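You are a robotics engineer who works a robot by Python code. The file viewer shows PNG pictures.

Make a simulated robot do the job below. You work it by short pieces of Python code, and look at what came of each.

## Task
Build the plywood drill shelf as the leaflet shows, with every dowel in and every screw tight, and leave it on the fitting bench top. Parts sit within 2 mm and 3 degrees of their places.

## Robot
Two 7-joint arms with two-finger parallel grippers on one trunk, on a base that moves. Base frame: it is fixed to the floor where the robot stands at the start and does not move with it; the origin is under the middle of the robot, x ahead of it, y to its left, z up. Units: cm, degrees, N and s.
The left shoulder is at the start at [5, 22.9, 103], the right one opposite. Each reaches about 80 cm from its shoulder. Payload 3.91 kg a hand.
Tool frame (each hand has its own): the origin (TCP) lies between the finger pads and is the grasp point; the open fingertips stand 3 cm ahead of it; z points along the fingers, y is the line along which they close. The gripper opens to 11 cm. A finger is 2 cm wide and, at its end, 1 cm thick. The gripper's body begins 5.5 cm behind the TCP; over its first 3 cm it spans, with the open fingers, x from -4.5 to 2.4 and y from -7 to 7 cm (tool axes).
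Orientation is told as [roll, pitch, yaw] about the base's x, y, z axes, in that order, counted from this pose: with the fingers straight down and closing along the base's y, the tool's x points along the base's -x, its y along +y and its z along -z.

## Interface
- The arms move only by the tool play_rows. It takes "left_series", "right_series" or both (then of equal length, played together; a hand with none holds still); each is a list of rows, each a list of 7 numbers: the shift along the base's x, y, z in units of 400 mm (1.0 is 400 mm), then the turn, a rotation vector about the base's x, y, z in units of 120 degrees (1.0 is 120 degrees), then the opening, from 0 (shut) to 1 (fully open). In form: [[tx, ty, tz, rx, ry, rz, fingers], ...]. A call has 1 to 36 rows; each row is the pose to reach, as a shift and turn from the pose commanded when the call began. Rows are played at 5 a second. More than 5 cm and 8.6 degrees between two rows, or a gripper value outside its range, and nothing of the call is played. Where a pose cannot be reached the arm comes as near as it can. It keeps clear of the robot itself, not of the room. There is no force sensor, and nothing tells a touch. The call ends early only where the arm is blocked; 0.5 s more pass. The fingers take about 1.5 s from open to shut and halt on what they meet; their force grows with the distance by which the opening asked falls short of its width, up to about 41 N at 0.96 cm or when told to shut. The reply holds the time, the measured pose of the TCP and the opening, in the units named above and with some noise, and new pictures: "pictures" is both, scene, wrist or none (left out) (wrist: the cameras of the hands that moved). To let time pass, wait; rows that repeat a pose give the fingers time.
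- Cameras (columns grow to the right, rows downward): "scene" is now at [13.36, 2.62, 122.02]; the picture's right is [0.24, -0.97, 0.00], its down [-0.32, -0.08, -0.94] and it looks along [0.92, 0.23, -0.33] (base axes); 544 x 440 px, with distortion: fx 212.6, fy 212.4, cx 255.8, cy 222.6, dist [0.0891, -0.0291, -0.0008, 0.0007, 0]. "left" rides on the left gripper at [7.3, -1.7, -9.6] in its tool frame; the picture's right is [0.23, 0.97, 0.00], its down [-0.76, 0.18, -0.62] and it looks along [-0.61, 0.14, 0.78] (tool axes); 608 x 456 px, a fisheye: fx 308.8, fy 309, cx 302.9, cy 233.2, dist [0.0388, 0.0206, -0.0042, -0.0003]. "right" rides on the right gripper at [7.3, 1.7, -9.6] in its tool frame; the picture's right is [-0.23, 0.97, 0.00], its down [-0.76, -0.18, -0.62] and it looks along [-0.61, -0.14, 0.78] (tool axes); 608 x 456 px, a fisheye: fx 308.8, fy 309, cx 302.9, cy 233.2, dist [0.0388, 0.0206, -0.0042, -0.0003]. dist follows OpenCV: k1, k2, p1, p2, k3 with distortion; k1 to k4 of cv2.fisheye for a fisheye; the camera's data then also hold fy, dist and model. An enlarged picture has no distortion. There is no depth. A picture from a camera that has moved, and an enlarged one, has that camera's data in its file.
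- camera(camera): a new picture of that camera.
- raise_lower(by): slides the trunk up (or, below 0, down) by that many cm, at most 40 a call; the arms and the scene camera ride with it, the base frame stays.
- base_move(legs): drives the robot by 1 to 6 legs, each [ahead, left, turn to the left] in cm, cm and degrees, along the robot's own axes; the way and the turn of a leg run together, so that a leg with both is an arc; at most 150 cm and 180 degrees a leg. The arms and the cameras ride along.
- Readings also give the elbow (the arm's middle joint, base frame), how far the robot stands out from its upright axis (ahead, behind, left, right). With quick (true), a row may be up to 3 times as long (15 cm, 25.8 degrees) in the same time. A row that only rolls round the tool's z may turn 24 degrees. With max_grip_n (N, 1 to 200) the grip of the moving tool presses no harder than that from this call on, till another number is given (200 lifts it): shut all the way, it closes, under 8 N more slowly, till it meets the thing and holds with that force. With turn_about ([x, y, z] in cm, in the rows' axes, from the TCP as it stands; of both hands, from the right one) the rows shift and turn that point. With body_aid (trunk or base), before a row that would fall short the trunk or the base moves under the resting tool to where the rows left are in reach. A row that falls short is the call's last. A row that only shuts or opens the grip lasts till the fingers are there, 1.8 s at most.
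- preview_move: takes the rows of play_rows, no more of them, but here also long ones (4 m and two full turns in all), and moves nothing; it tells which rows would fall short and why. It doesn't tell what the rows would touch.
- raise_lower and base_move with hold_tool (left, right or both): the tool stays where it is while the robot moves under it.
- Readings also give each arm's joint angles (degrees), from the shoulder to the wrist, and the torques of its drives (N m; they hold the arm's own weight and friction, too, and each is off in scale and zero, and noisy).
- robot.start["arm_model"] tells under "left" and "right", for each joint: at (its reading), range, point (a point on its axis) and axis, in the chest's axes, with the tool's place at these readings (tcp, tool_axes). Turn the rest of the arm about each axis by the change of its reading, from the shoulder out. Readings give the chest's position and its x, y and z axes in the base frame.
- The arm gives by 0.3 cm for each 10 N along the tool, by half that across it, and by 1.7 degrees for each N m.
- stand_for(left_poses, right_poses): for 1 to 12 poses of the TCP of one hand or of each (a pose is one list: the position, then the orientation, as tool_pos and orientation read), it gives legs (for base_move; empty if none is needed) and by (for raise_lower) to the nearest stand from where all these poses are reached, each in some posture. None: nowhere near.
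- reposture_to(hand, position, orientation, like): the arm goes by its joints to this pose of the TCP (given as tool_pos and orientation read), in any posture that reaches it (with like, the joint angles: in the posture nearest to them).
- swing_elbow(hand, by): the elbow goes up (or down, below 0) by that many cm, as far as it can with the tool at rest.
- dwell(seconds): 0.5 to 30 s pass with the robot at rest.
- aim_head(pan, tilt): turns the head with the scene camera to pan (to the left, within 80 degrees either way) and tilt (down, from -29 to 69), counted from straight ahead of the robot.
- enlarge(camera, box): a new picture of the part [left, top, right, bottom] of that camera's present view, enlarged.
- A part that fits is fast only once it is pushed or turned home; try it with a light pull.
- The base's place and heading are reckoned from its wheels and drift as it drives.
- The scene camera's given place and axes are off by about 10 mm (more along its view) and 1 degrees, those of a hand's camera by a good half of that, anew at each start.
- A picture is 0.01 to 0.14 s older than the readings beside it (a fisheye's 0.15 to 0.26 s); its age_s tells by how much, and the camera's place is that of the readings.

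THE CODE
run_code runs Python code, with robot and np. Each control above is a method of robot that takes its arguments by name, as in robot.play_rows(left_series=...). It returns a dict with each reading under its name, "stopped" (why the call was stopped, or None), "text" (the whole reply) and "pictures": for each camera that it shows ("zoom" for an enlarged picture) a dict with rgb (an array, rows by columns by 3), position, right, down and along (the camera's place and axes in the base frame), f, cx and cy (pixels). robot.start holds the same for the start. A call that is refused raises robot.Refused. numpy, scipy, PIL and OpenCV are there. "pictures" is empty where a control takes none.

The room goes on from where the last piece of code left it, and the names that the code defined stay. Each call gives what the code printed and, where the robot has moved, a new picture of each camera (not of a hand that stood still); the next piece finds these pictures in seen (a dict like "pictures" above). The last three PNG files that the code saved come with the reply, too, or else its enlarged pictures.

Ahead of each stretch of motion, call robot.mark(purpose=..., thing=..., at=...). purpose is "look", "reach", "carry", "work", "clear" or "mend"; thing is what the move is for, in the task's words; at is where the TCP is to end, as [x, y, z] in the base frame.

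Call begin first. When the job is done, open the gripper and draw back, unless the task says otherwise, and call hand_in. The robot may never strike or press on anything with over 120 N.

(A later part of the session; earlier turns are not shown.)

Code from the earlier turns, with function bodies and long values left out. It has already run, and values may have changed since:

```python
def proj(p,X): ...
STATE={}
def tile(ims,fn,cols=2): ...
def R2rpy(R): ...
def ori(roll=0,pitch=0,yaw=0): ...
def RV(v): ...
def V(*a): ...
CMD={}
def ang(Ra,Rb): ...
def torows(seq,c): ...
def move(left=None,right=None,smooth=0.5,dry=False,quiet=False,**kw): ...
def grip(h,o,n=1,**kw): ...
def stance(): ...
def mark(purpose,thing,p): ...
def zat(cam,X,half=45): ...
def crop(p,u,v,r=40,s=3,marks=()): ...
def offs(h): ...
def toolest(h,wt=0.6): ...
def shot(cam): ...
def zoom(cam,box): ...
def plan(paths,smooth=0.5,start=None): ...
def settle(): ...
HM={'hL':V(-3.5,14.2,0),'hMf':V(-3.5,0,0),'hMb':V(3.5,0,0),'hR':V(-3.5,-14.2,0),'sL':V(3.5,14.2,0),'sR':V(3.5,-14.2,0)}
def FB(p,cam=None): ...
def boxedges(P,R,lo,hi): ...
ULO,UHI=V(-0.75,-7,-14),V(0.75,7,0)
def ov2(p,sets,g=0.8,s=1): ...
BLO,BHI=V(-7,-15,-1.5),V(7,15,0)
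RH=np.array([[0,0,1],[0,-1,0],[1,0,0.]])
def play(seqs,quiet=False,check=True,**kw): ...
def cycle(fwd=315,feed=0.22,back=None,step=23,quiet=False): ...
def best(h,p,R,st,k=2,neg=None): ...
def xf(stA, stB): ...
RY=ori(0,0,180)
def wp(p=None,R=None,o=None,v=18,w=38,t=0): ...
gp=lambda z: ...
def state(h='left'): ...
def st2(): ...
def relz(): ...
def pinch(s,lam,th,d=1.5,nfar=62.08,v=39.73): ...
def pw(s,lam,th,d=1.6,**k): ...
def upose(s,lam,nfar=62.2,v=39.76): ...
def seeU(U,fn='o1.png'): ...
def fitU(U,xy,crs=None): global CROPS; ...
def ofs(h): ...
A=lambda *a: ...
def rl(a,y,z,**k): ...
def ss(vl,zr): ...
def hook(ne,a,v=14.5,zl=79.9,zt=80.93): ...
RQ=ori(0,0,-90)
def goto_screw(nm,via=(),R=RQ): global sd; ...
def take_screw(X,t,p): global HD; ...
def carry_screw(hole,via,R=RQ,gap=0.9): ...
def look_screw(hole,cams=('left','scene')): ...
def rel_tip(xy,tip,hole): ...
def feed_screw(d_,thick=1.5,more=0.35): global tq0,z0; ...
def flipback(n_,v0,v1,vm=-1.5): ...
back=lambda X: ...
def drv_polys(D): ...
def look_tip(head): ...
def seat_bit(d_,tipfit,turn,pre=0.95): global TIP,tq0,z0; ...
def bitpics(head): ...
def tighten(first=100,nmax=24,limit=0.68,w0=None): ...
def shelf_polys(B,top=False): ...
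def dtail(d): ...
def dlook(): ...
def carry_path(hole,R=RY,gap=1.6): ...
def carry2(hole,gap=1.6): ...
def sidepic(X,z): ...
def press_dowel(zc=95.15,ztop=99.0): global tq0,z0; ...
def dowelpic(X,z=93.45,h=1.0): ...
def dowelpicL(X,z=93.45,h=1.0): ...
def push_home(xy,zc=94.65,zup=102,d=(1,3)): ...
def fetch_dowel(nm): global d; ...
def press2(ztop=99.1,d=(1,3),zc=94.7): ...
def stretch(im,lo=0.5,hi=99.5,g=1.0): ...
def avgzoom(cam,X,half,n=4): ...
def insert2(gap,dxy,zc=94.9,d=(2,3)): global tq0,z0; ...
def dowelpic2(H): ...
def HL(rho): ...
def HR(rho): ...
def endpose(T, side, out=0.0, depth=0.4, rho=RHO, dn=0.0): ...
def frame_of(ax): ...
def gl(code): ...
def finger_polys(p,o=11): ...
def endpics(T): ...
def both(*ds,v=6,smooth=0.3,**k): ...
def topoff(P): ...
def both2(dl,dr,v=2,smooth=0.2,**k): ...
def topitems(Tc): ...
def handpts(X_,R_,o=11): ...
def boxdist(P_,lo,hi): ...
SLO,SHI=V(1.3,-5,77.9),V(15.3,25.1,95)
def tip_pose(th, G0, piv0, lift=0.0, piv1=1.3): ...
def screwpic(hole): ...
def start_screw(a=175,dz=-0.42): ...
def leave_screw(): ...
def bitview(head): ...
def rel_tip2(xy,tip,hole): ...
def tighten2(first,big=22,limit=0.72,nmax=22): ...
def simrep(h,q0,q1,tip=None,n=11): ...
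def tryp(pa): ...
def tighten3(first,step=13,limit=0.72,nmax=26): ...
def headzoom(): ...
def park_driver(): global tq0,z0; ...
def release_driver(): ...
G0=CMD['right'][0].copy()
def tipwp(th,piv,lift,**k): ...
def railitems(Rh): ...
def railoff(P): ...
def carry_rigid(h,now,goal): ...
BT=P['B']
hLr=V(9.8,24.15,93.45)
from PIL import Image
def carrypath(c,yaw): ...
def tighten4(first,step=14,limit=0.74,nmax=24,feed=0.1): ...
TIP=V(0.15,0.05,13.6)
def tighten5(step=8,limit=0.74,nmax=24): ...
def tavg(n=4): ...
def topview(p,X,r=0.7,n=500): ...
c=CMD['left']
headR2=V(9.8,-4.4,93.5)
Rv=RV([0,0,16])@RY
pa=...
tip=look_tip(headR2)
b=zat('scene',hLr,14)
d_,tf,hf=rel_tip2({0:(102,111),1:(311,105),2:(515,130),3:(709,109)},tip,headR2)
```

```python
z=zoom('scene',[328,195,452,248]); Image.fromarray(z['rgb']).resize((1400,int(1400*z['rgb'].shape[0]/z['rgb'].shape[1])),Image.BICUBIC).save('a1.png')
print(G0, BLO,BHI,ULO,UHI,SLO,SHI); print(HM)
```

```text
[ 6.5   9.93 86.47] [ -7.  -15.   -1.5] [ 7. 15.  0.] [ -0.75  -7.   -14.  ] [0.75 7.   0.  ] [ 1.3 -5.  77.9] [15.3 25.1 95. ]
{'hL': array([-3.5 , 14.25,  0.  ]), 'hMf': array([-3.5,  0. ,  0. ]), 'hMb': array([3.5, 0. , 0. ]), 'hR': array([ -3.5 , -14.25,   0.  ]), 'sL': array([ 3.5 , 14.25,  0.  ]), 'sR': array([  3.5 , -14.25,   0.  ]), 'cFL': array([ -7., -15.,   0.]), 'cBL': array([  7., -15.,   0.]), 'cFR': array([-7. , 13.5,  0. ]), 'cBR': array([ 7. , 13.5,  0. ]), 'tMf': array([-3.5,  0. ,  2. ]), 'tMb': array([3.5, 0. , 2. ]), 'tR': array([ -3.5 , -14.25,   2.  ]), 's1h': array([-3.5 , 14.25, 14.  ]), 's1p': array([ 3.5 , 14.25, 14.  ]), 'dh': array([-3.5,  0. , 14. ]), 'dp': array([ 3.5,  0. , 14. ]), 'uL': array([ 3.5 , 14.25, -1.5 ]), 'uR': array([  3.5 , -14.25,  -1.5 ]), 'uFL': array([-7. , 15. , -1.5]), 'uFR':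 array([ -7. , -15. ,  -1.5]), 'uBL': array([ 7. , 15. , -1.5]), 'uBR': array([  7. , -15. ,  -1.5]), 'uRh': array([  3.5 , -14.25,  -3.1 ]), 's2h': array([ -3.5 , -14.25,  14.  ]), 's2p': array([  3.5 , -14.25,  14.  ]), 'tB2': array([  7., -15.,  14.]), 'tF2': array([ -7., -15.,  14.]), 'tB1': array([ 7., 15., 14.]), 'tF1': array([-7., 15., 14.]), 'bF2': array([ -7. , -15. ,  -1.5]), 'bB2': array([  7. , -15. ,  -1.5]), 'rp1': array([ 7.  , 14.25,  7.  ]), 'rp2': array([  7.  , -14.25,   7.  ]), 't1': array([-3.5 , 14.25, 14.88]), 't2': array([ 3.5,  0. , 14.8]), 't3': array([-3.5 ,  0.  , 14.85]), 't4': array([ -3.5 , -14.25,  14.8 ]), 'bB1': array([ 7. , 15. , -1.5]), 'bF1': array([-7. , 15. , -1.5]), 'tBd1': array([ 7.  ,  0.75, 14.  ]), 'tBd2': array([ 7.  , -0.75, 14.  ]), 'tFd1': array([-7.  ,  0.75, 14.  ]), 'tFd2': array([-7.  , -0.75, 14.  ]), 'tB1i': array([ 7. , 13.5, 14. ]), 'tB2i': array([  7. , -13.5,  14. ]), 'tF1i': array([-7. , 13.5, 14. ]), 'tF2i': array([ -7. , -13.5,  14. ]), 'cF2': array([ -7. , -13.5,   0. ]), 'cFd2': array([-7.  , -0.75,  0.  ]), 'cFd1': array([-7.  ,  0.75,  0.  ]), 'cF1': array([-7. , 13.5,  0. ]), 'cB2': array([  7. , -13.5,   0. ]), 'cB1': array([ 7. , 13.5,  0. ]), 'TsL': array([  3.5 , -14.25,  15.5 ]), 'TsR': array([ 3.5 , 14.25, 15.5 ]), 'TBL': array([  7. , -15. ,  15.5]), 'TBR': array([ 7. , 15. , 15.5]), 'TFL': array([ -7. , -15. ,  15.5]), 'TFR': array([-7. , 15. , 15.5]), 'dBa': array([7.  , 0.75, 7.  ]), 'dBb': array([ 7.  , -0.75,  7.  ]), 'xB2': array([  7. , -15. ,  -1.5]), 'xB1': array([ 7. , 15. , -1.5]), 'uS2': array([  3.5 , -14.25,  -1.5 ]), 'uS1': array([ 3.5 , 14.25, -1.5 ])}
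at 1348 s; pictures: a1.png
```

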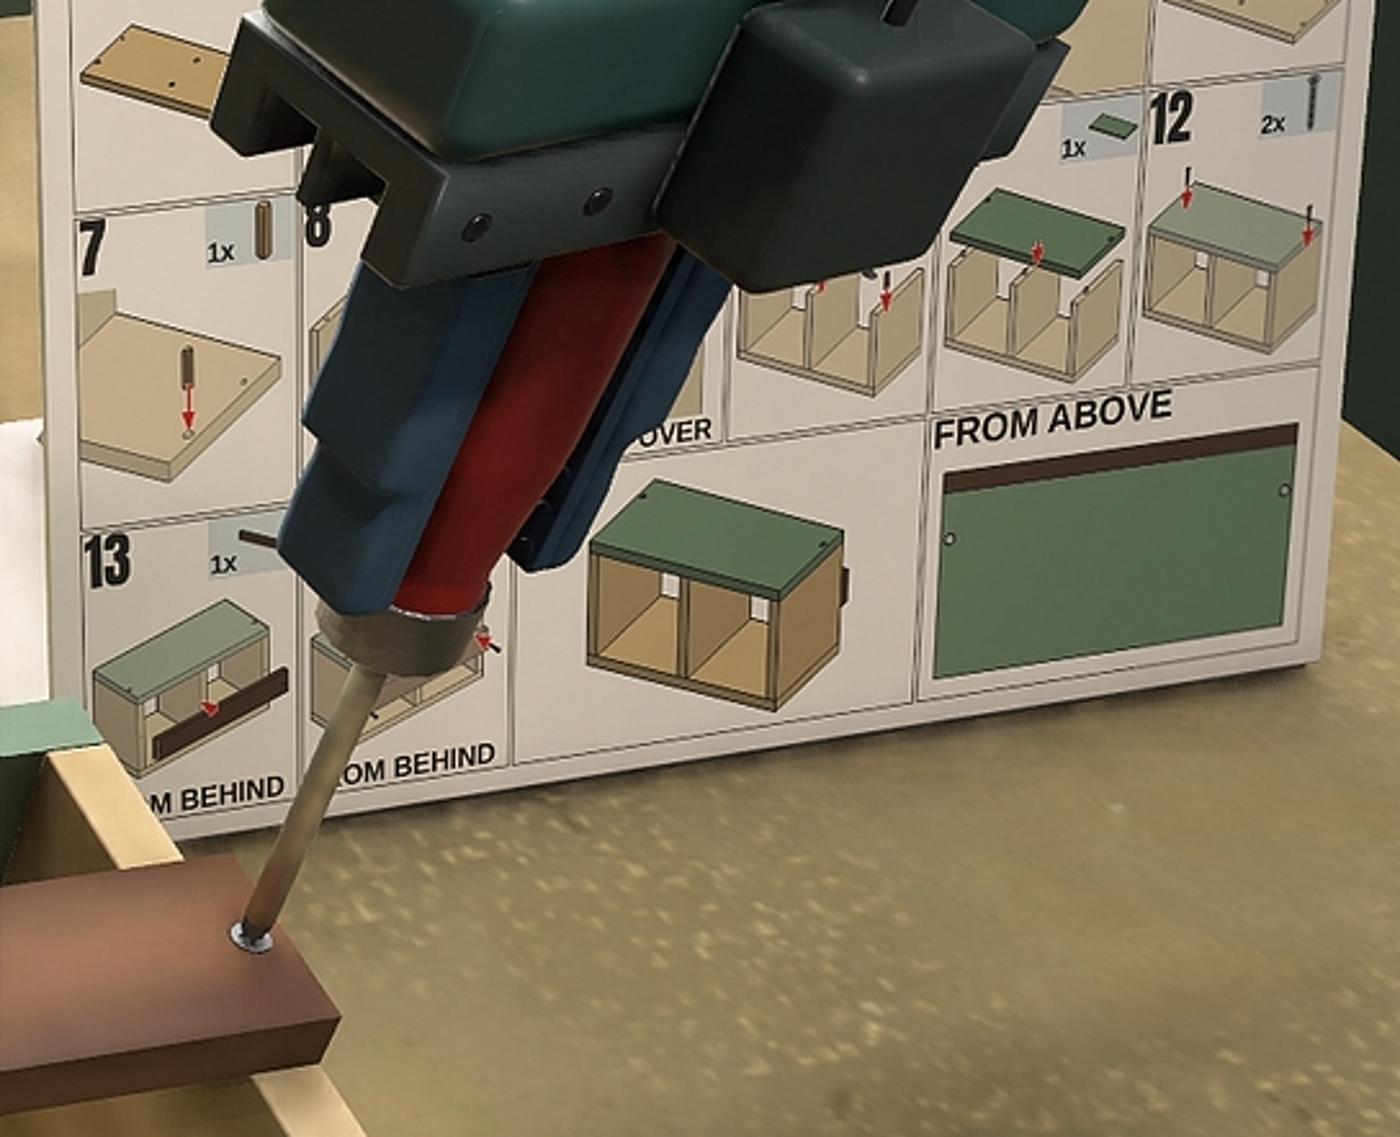

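```python
G1=V(14.0,10.0,88.5); PV0=V(1.3,10.0,77.94)
def upwp(th,piv,lift,**k):
    Rr=RV([0,-th,0]); return wp(V(piv,G1[1],77.94+lift)+Rr@(G1-PV0),Rr@RY,**k)
print(R2rpy(RV([0,-90,0])@RY),R2rpy(RH), ang(RV([0,-90,0])@RY,RH))
PE=16.5
stand=[upwp(th,1.3,0.0 if th<45 else 0.1,v=8,w=22) for th in (8,16,24,32,40,47)]+[upwp(51,2.5,0.7,v=8,w=22),upwp(54,8,0.9,v=10),upwp(56,PE-1.0,0.7,v=10),upwp(59,PE,0.1,v=6,w=20)]+[upwp(th,PE,0.0,v=7,w=20) for th in (66,74,82,87)]+[upwp(90,PE,0.0,v=3,w=8)]
for w_ in stand: print(w_['p'].round(1),end=' ')
rin=[wp(V(4,-12,101),RV([0,0,-25])@RY,v=20),wp(V(13,7,100),RY,v=20),wp(V(14,10,97.5),v=10)]
s=plan({'right':rin+[wp(G1,v=8)]+stand+[wp(V(-4,10,90.8),v=12)]})['right']; N=len(s); idx=np.unique(np.linspace(0,N-1,36).round().astype(int))
print(N,robot.preview_move(right_series=torows([s[i] for i in idx],CMD['right']))['text'][:400])
for w_ in [wp(G1,RY)]+stand[::3]+[stand[-1],wp(V(-4,10,90.8),RH)]:
    print([ (x[0].round(),x[1],x[2].round().tolist(),x[3].round().tolist()) for x in best('right',w_['p'],w_['R'],stance(),k=1,neg=True)])
c=CMD['left']
lout=[wp(c[0]+V(0,0,1.0),RV([0,0,4])@c[1],v=4),wp(c[0]+V(0,0,4.5),v=10),wp(V(10.5,4,112),v=22),wp(V(15,35,113),RV([0,0,10])@RY,v=24)]
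print(tryp(lout))
```

```text
[-180.   90.    0.] [180.  90.   0.] 1.4528904249413225e-14
[12.4 10.  90.2] [10.6 10.  91.6] [ 8.6 10.  92.8] [ 6.5 10.  93.6] [ 4.2 10.  94.2] [ 2.2 10.  94.5] [ 2.3 10.  95.2] [ 6.9 10.  95.3] [13.8 10.  95.1] [14.  10.  94.4] [12.  10.  93.8] [ 9.8 10.  93.1] [ 7.8 10.  92. ] [ 6.6 10.  91.2] [ 5.9 10.  90.6] 51 right hand would fall short: row 4, 5, 6, 7, 8, 9, 10, 11, 12, 13, 14, 15, 16, 17, 18, 19, 20, 21, 22, 23, 24, 25, 26, 27, 28, 29, 30, 31, 32, 33, 34, 35, 36 (row 4: the arm would meet the other arm; short by 1.4 cm and 2.0 degrees; another posture of the arm reaches the last pose; with body_aid the robot looks for a place from which the rows are in reach)
[(np.float64(15.0), np.float64(100.0), [75.0, -8.0, -89.0, 56.0, 76.0, -85.0, -148.0], [-11.0, -6.0, 110.0])]
[(np.float64(22.0), np.float64(100.0), [75.0, -1.0, -88.0, 72.0, 70.0, -81.0, -139.0], [-13.0, -9.0, 110.0])]
[(np.float64(37.0), np.float64(100.0), [73.0, 15.0, -90.0, 107.0, 45.0, -74.0, -117.0], [-19.0, -16.0, 110.0])]
[(np.float64(20.0), np.float64(70.0), [95.0, 15.0, -121.0, 124.0, 19.0, -65.0, -74.0], [-18.0, -16.0, 121.0])]
[(np.float64(37.0), np.float64(110.0), [61.0, 14.0, -86.0, 100.0, 9.0, -59.0, -113.0], [-21.0, -14.0, 103.0])]
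[(np.float64(38.0), np.float64(110.0), [49.0, 22.0, -98.0, 106.0, -40.0, -57.0, -84.0], [-27.0, -15.0, 100.0])]
[(np.float64(41.0), np.float64(110.0), [46.0, 23.0, -102.0, 103.0, -57.0, -60.0, -73.0], [-28.0, -15.0, 98.0])]
[(np.float64(27.0), np.float64(-180.0), [-20.0, 19.0, -42.0, 117.0, -88.0, -13.0, -92.0], [-52.0, 3.0, 91.0])]
(15, 'every row is in reach')
at 1348 s; pictures: scene
```

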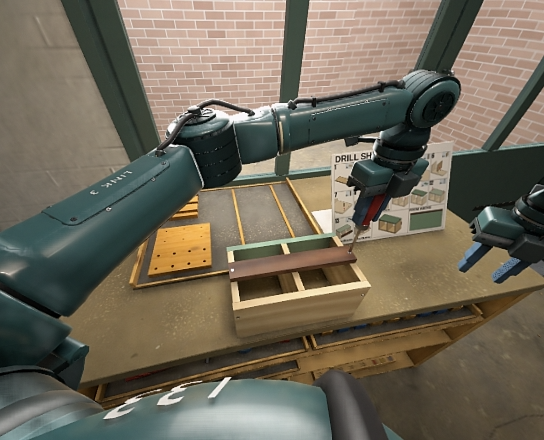

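```python
rin2=[wp(CMD['right'][0],CMD['right'][1],t=1.3)]+rin
s=plan({'left':lout,'right':rin2}); N=len(s['left'])
d=[np.linalg.norm((a[0]-b[0])[:2]) for a,b in zip(s['left'],s['right'])]; print(N,np.round(d))
print(move(left=lout,right=rin2,dry=True))
```

```text
24 [22. 22. 22. 22. 22. 22. 22. 20. 17. 13. 10.  7.  4.  2.  1.  2.  2.  5.  9. 13. 17. 21. 24. 25.]
24 rows: right hand would fall short: row 12, 13, 14, 15, 16, 17, 18, 19 (row 12: the arm would meet the other arm; short by 2.7 cm and 3.0 degrees; the last pose is in reach with the trunk moved by 5.0 cm; with body_aid the robot looks for a place from which the rows are in reach)
{'stopped': None, 'text': 'right hand would fall short: row 12, 13, 14, 15, 16, 17, 18, 19 (row 12: the arm would meet the other arm; short by 2.7 cm and 3.0 degrees; the last pose is in reach with the trunk moved by 5.0 cm; with body_aid the robot looks for a place from which the rows are in reach)', 'right hand would fall short': 'row 12, 13, 14, 15, 16, 17, 18, 19 (row 12: the arm would meet the other arm; short by 2.7 cm and 3.0 degrees; the last pose is in reach with the trunk moved by 5.0 cm; with body_aid the robot looks for a place from which the rows are in reach)', 'pictures': {}}
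at 1348 s; pictures: scene
```

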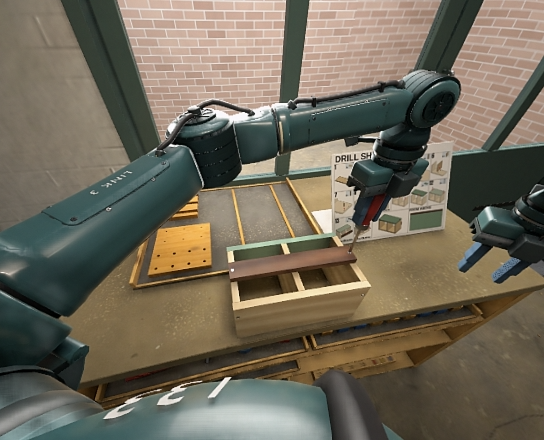

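```python
sl=plan({'left':lout})['left']; sr=plan({'right':rin})['right']
sr=[list(CMD['right'])]*7+sr; N=max(len(sl),len(sr)); sl=sl+[sl[-1]]*(N-len(sl)); sr=sr+[sr[-1]]*(N-len(sr))
d=[np.linalg.norm((a[0]-b[0])[:2]) for a,b in zip(sl,sr)]; print(N,np.round(d))
t=robot.preview_move(left_series=torows(sl,CMD['left']),right_series=torows(sr,CMD['right']))['text']; print(t[:300])
if min(d)>20 and 'fall short' not in t:
    mark('reach','drill shelf',V(14,10,97.5))
    play({'left':sl,'right':sr})
    p=shot('right'); P,R=toolest('right')
    rail=boxedges(V(9.8,9.9,92.7),np.eye(3),V(-2.2,-15,-0.75),V(2.2,15,0.75))
    ov2(p,[(shelf_polys(BT)+rail,'cyan')],s=2).save('a1.png')
```

```text
20 [22. 22. 22. 22. 24. 27. 31. 34. 36. 37. 38. 38. 39. 37. 34. 31. 28. 26. 25. 25.]
every row is in reach
left cmd [ 15.  35. 113.] [   0.    0. -170.] | off [-0.1  -0.03  0.1 ] [-0.05  0.01  0.21] [0.12 0.24 0.02] [ 0.06  0.21 -0.02] | w 2.7 
   q [105.7, 71.3, -79.9, 121.0, 108.2, -108.6, -84.2] tq [8.85, -2.81, 4.66, -0.73, 0.0, 0.06, 0.05] elbow [ 11.  63. 122.]
right cmd [14.  10.  97.5] [  0.   0. 180.] | off [-0.1   0.2   0.01] [-0.01  0.02 -0.  ] [ 0.14  0.04 -0.05] [ 0.1  -0.   -0.12] | w 4.01 
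   q [79.3, -3.8, -78.4, 68.3, 75.5, -97.2, -142.5] tq [16.31, 0.87, 6.71, 2.4, 0.05, 0.06, 0.09] elbow [-11.  -7. 113.]
at 1353 s; pictures: scene, right, left, a1.png
```

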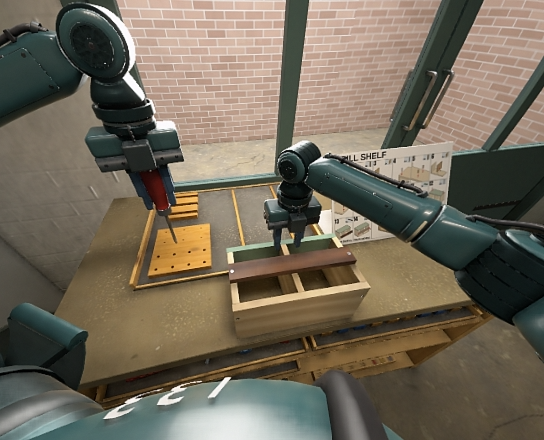

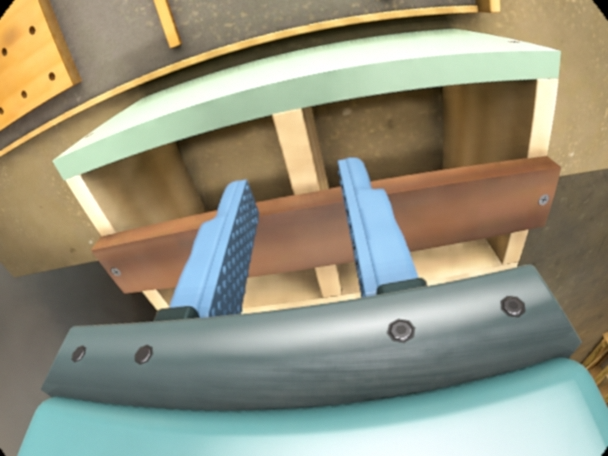

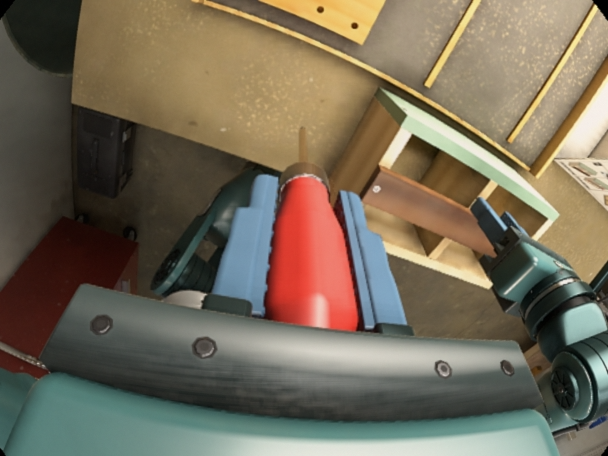

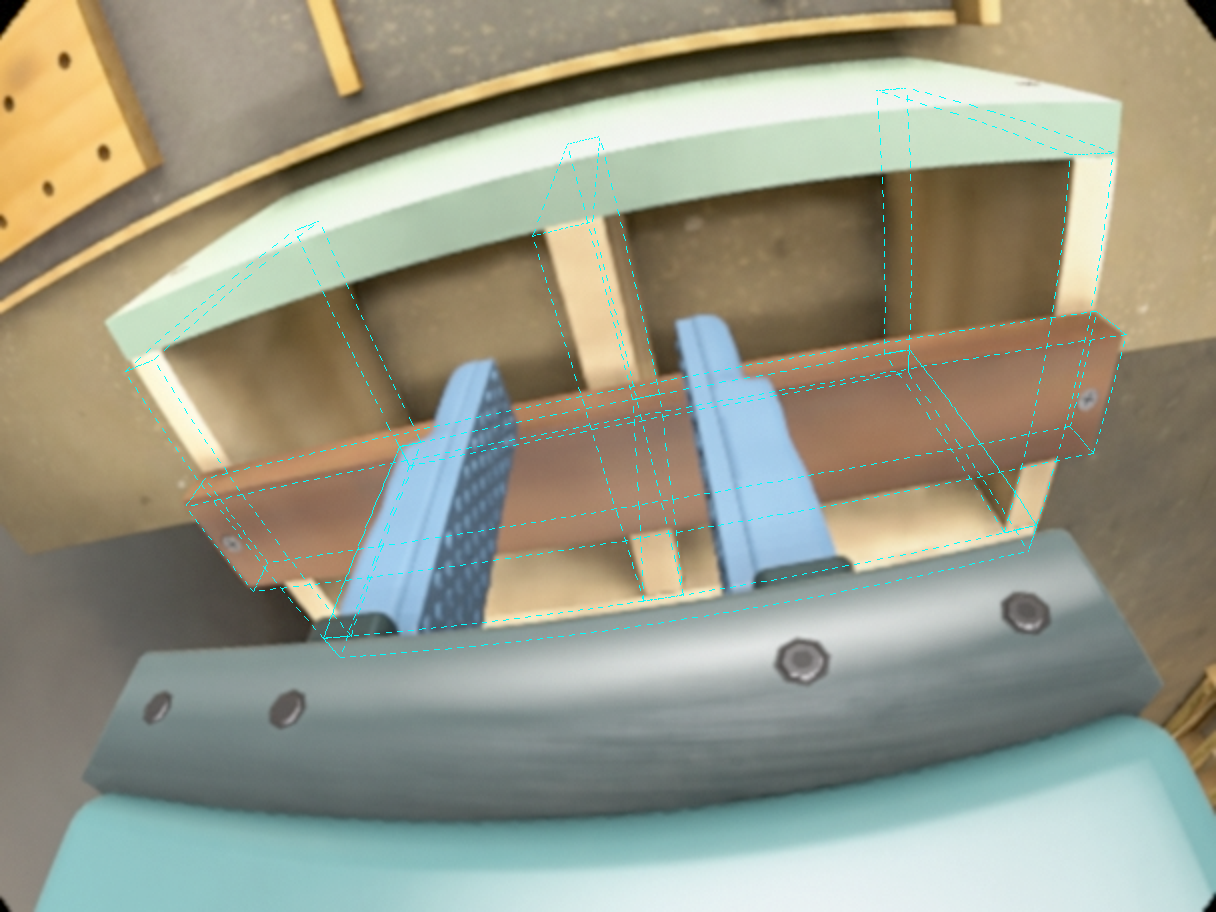

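```python
ims=[]
for cam,X,h in (('right',V(11,24.3,92.3),45),('right',V(11,-4.5,92.3),45),('left',V(9.8,24.9,92),45),('scene',V(7.6,24.3,92),18),('scene',V(7.6,-4.4,92),18),('right',V(12,9.9,92),45)):
    a=zat(cam,X,h); ims.append(stretch(crop(a,*proj(FB(a),X)[0],200,1)).resize((460,460),Image.BICUBIC))
tile(ims,'a1.png',3)
G1=V(14.0,9.9,88.5); PV0=V(1.3,9.9,77.94)
stand=[upwp(th,1.3,0.0 if th<45 else 0.1,v=8,w=22) for th in (8,16,24,32,40,47)]+[upwp(51,2.5,0.7,v=8,w=22),upwp(54,8,0.9,v=10),upwp(56,PE-1.0,0.7,v=10),upwp(59,PE,0.1,v=6,w=20)]+[upwp(th,PE,0.0,v=7,w=20) for th in (66,74,82,87)]+[upwp(90,PE,0.0,v=3,w=8)]
s=plan({'right':[wp(G1,v=8)]+stand+[wp(V(-4,9.9,90.8),v=12)]})['right']; N=len(s); idx=np.unique(np.linspace(0,N-1,36).round().astype(int))
print(N,robot.preview_move(right_series=torows([s[i] for i in idx],CMD['right']))['text'][:400])
```

```text
41 every row is in reach
at 1353 s; pictures: scene, a1.png
```

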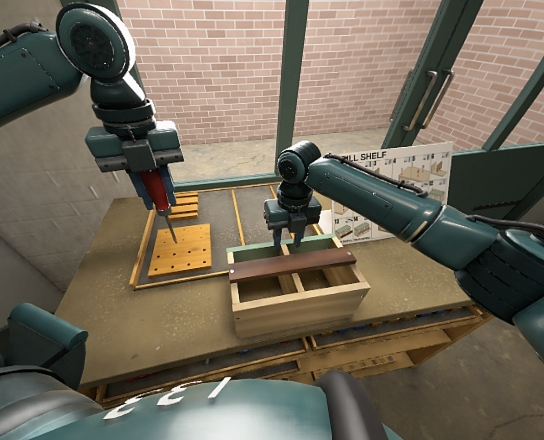

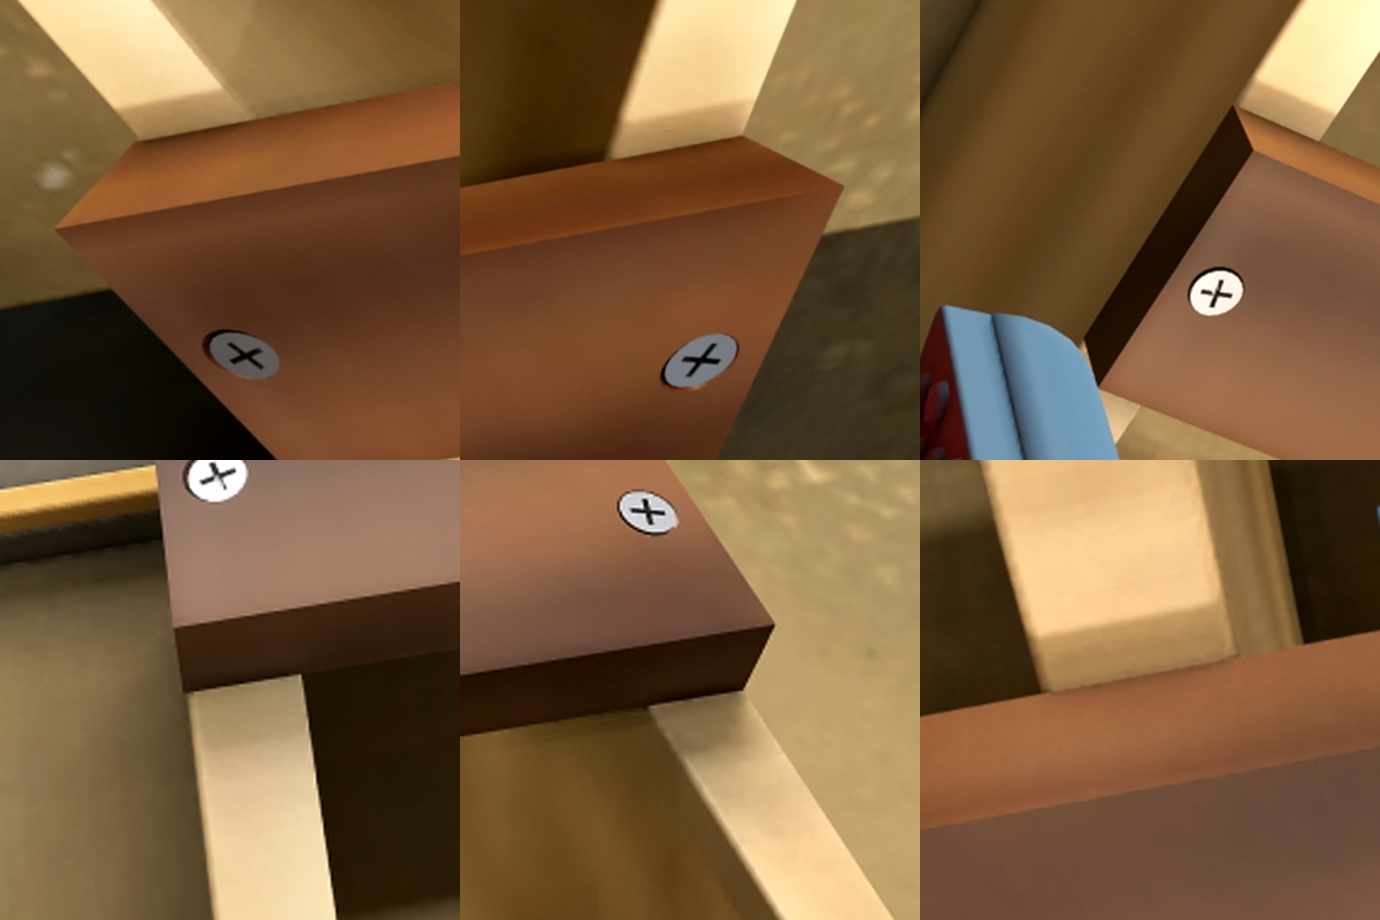

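```python
mark('reach','drill shelf',G1)
move(right=[wp(G1+V(0,0,2.5),v=12),wp(G1,v=6)],quiet=True)
grip('right',0,max_grip_n=200)
p0R=shot('right'); Image.fromarray(p0R['rgb']).resize((1216,912)).save('a1.png')
```

```text
right cmd [14.   9.9 88.5] [  0.   0. 180.] | off [-0.14  0.03 -0.15] [-0.03  0.05 -0.1 ] [ 0.15  0.07 -0.16] [ 0.1  -0.   -0.22] | w 1.5 
   q [71.1, -4.6, -83.3, 63.6, 69.6, -88.7, -145.2] tq [16.51, -0.35, 6.37, 2.81, 0.12, 0.02, 0.04] elbow [-12.  -6. 109.]
at 1355 s; pictures: scene, right, a1.png
```

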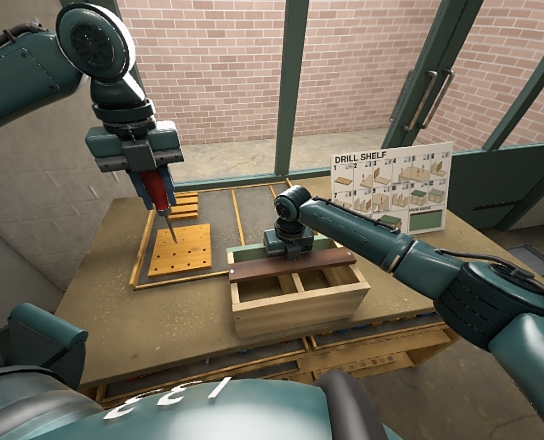

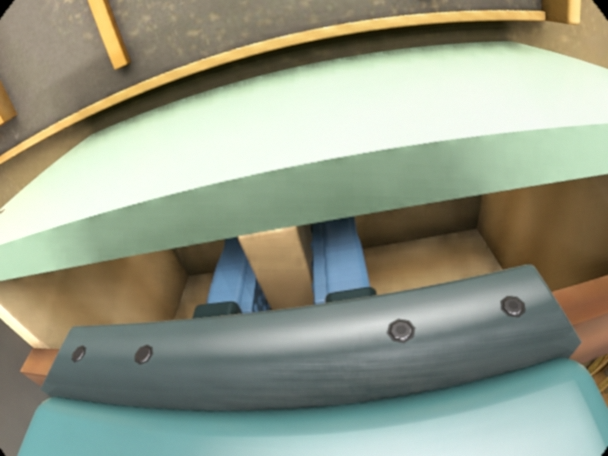

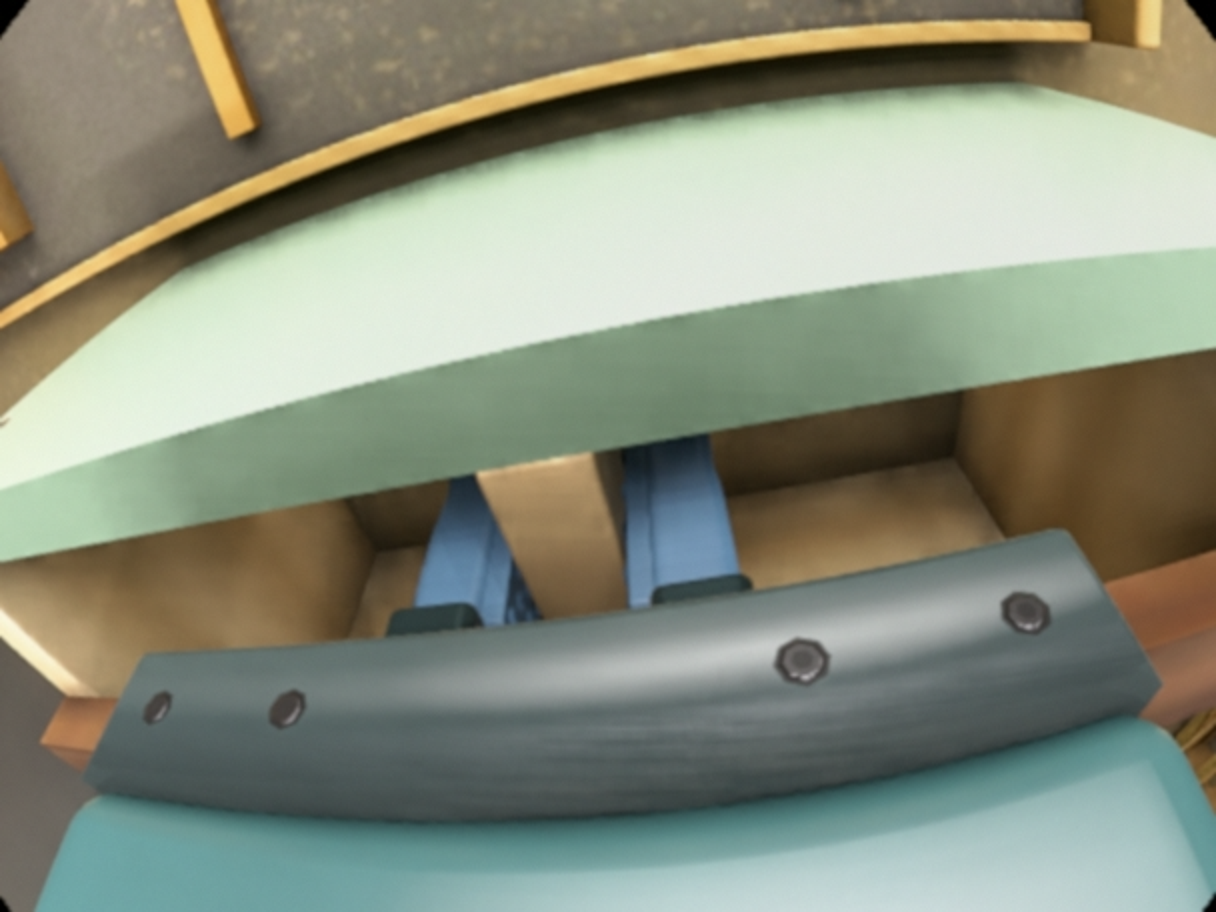

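```python
tq0=np.array(STATE['right_joint torques']); z0=88.4
mark('carry','drill shelf',stand[-1]['p'])
move(right=stand[:6],smooth=0.3)
p1R=shot('right')
Image.fromarray(np.hstack([p0R['rgb'],p1R['rgb']])).save('a1.png')
def shelfpose(th,piv,lift):
    Rr=RV([0,-th,0]); return [V(piv,9.9,77.94+lift)+Rr@(V(2.8,9.9,84.94)-PV0),Rr@RV([0,90,0])@RV([0,0,180])]
z=zoom('scene',[170,170,400,356]); ov2(z,[(shelf_polys(shelfpose(47,1.3,0.1)),'cyan')],s=2).save('a2.png')
```

```text
right cmd [ 2.24  9.9  94.53] [  0.  47. 180.] | off [-0.05  0.05 -0.2 ] [ 0.07 -0.06 -0.06] [-0.1  -0.37 -0.31] [-0.   -0.4  -0.22] | w 1.5 
   q [63.8, 26.5, -92.2, 130.1, 18.0, -79.1, -106.6] tq [13.32, 1.08, 7.53, 5.11, -0.86, 0.29, 0.05] elbow [-24. -18. 106.]
at 1358 s; pictures: scene, right, a1.png, a2.png
```

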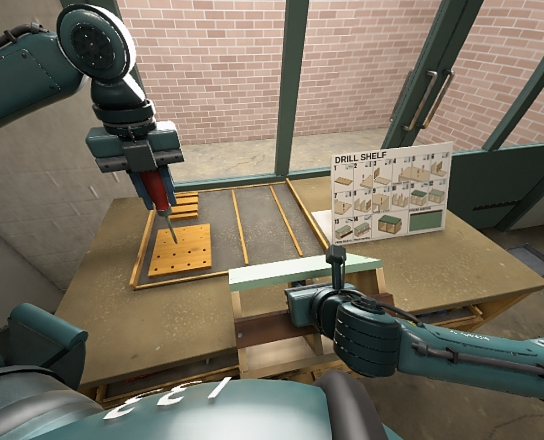

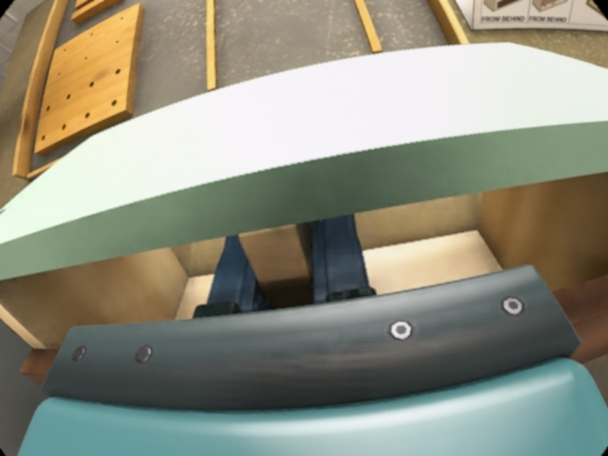

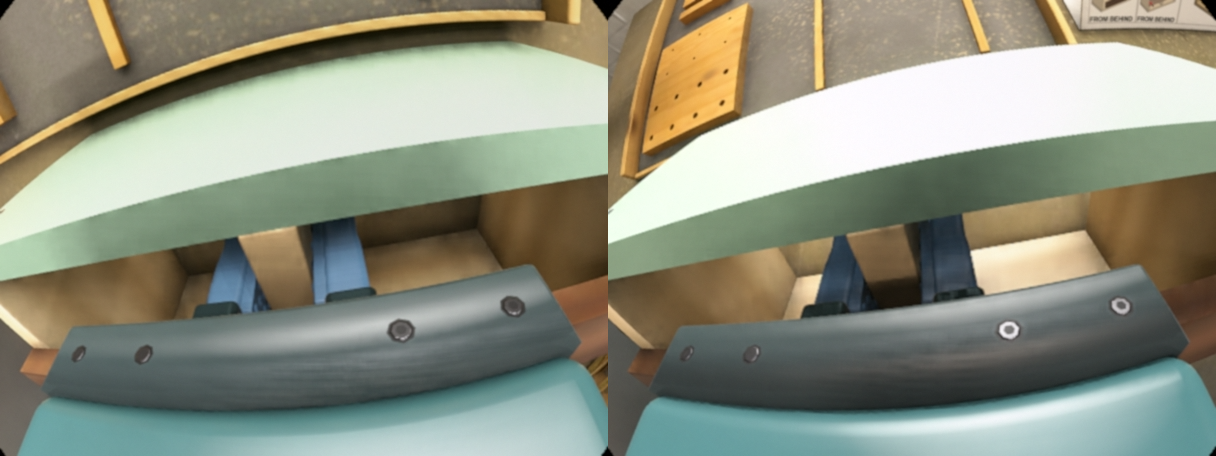

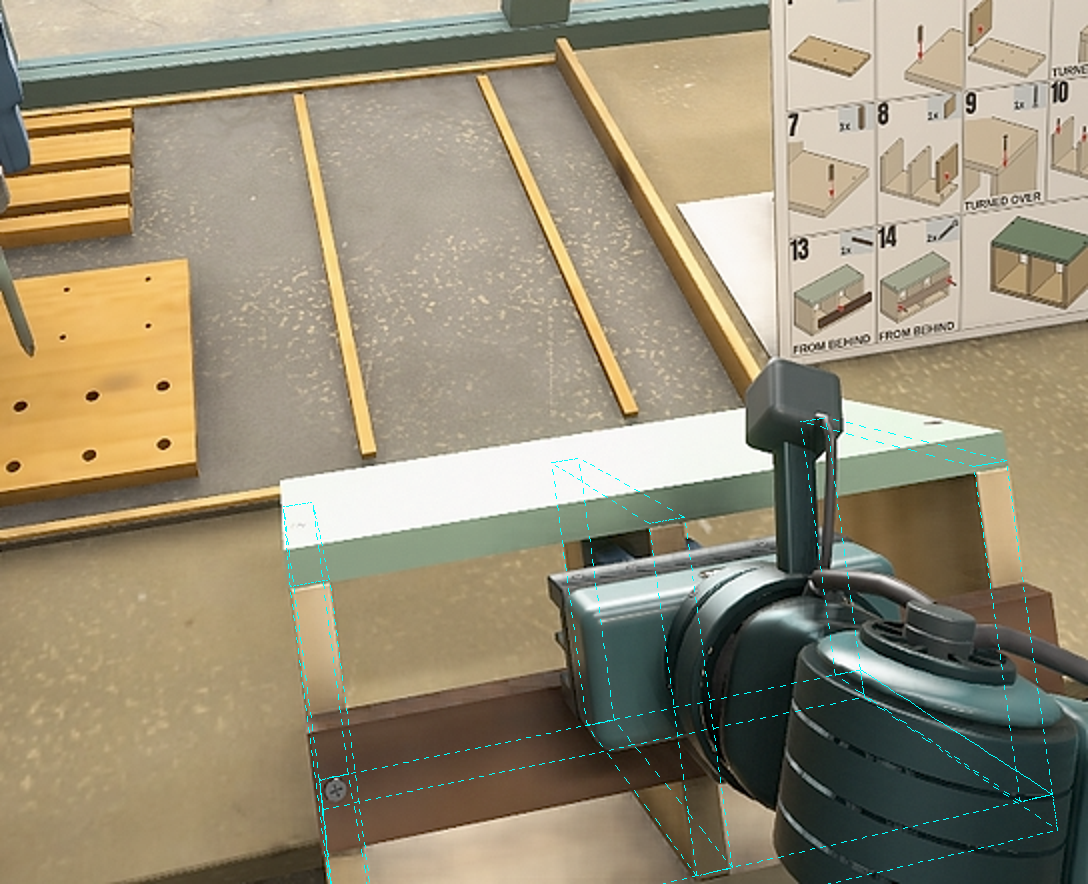

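```python
move(right=stand[6:],smooth=0.3)
p2R=shot('right')
Image.fromarray(np.hstack([p0R['rgb'],p2R['rgb']])).save('a1.png')
z=zoom('scene',[170,170,400,356]); ov2(z,[(shelf_polys(shelfpose(90,PE,0.0)),'cyan')],s=2).save('a2.png')
```

```text
right cmd [ 5.94  9.9  90.64] [-180.   90.    0.] | off [0.13 0.09 0.13] [ 0.13 -0.08  0.18] [-0.   -0.48 -0.  ] [ 0.01 -0.4   0.18] | w 1.5 
   q [41.6, 27.4, -97.2, 110.4, -57.8, -58.6, -78.5] tq [12.23, 0.55, 7.06, 7.32, -1.24, -0.62, -0.03] elbow [-30. -14.  97.]
at 1363 s; pictures: scene, right, a1.png, a2.png
```

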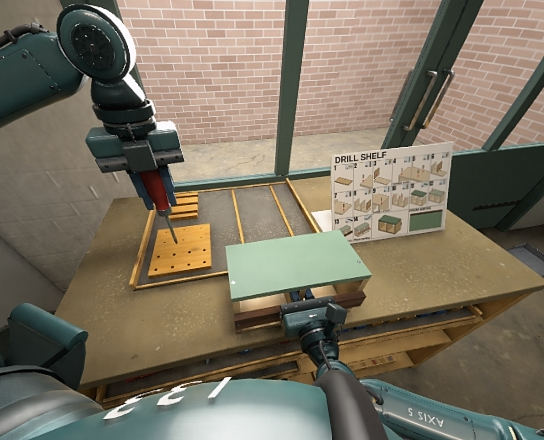

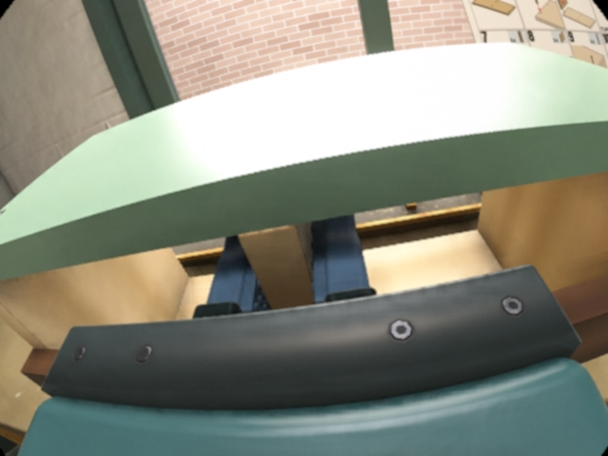

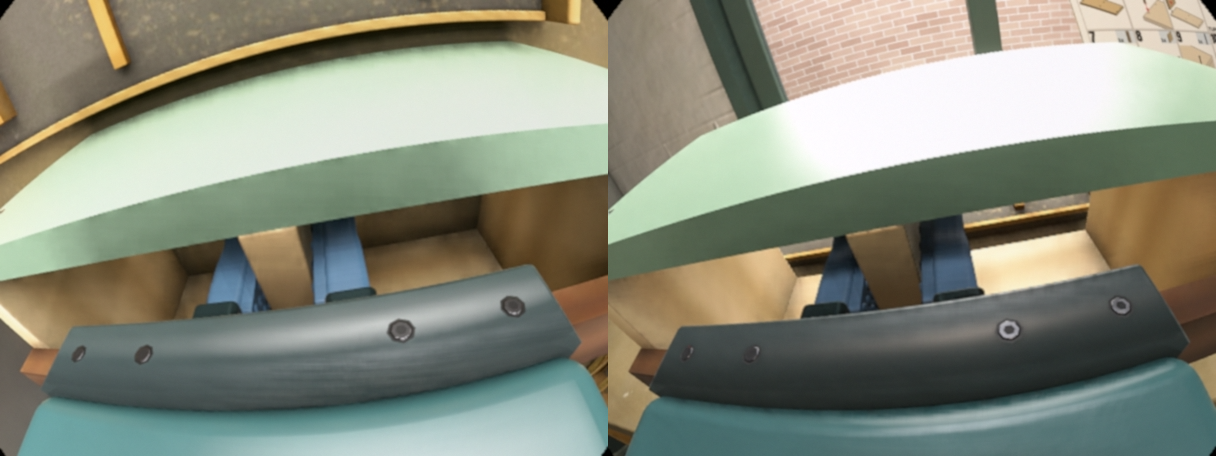

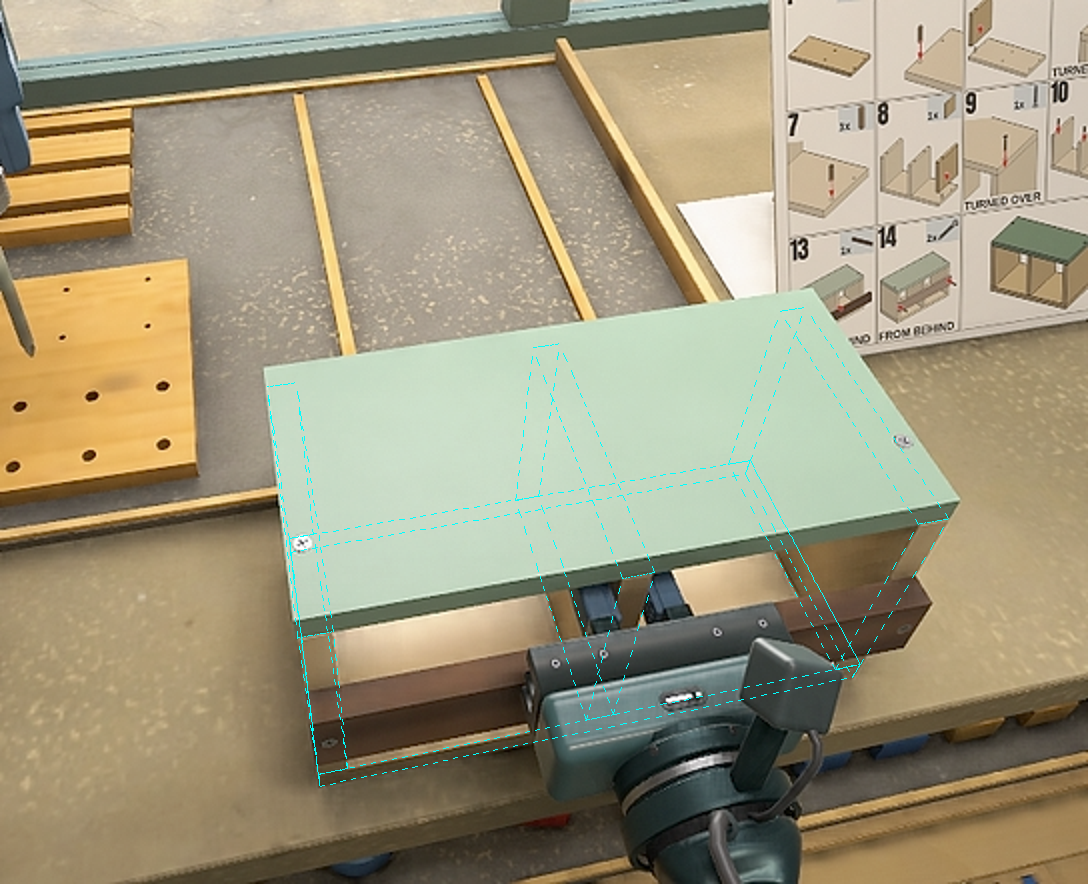

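```python
c=CMD['right']
rout=[wp(c[0]+V(-1,0,0.2),o=3.6,v=4),wp(V(-3.5,9.9,90.9),v=12),wp(V(-7,3,91.5),RV([0,0,-15])@RH,v=14)]
move(right=rout,dry=True)
stD=V(-30.3,-54,118.5,-61.0)
print(xf(stance(),stD)(CMD['left'])[0],R2rpy(xf(stance(),stD)(CMD['left'])[1]),R2rpy(RQ))
HD=V(50.1,-47.45,84.93)
for yaw in (-150,-120,-90,-60,-30,0,150,180):
    Rq=ori(0,0,yaw)
    print(yaw,[(x[0].round(),x[1],x[2].round().tolist(),x[3].round().tolist()) for x in best('left',HD+V(0,0,6.6),Rq,stD,k=1,neg=True)],[(x[0].round(),x[1],x[2].round().tolist()) for x in best('left',HD+V(0,0,15),Rq,stD,k=1,neg=True)])
```

```text
12 rows: every row is in reach
[ 12.83 -69.66 112.86] [  0.     0.   161.56] [  0.   0. -90.]
-150 [(np.float64(31.0), np.float64(70.0), [82.0, 76.0, -103.0, 33.0, 107.0, -77.0, -133.0], [22.0, -39.0, 117.0])] [(np.float64(28.0), np.float64(80.0), [107.0, 78.0, -116.0, 37.0, 100.0, -87.0, -131.0])]
-120 [(np.float64(31.0), np.float64(70.0), [82.0, 76.0, -103.0, 33.0, 107.0, -77.0, -103.0], [22.0, -39.0, 117.0])] [(np.float64(34.0), np.float64(-60.0), [103.0, 44.0, 109.0, 37.0, -119.0, -81.0, -136.0])]
-90 [(np.float64(31.0), np.float64(70.0), [82.0, 76.0, -103.0, 33.0, 107.0, -77.0, -73.0], [22.0, -39.0, 117.0])] [(np.float64(34.0), np.float64(-60.0), [103.0, 44.0, 109.0, 37.0, -119.0, -81.0, -106.0])]
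-60 [(np.float64(31.0), np.float64(70.0), [82.0, 76.0, -103.0, 33.0, 107.0, -77.0, -43.0], [22.0, -39.0, 117.0])] [(np.float64(34.0), np.float64(-60.0), [103.0, 44.0, 109.0, 37.0, -119.0, -81.0, -76.0])]
-30 [(np.float64(31.0), np.float64(70.0), [82.0, 76.0, -103.0, 33.0, 107.0, -77.0, -13.0], [22.0, -39.0, 117.0])] [(np.float64(34.0), np.float64(-60.0), [103.0, 44.0, 109.0, 37.0, -119.0, -81.0, -46.0])]
0 [(np.float64(31.0), np.float64(70.0), [82.0, 76.0, -103.0, 33.0, 107.0, -77.0, 17.0], [22.0, -39.0, 117.0])] [(np.float64(34.0), np.float64(-60.0), [103.0, 44.0, 109.0, 37.0, -119.0, -81.0, -16.0])]
150 [(np.float64(31.0), np.float64(-70.0), [87.0, 45.0, 113.0, 33.0, -107.0, -77.0, 134.0], [22.0, -56.0, 117.0])] [(np.float64(34.0), np.float64(-60.0), [103.0, 44.0, 109.0, 37.0, -119.0, -81.0, 134.0])]
180 [(np.float64(9.0), np.float64(90.0), [59.0, 75.0, -62.0, 33.0, 88.0, -83.0, -163.0], [22.0, -39.0, 114.0])] [(np.float64(11.0), np.float64(90.0), [92.0, 79.0, -92.0, 37.0, 90.0, -90.0, -161.0])]
at 1363 s; pictures: scene
```

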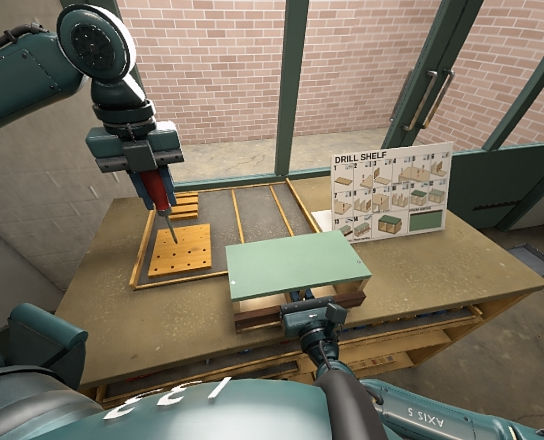

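```python
mark('clear','drill shelf',V(-7,3,91.5))
grip('right',3.8,quiet=True)
rout=[wp(c[0]+V(-2,0,0.15),v=8),wp(V(-3.5,9.9,90.9),v=12),wp(V(-7,3,91.5),RV([0,0,-15])@RH,v=14)]
move(right=rout)
z=zoom('scene',[205,200,395,354]); Image.fromarray(z['rgb']).resize((1360,1100),Image.BICUBIC).save('a2.png')
```

```text
right cmd [-7.   3.  91.5] [-165.   90.    0.] | off [-0.09 -0.01 -0.03] [-0.03 -0.06  0.07] [ 0.04  0.19 -0.1 ] [ 0.06  0.29 -0.22] | w 3.75 
   q [29.7, 45.5, -99.6, 128.5, -69.1, -76.0, -80.4] tq [6.48, 3.71, 4.16, 5.86, -0.88, -0.31, 0.05] elbow [-41. -17.  98.]
at 1366 s; pictures: scene, right, a2.png
```

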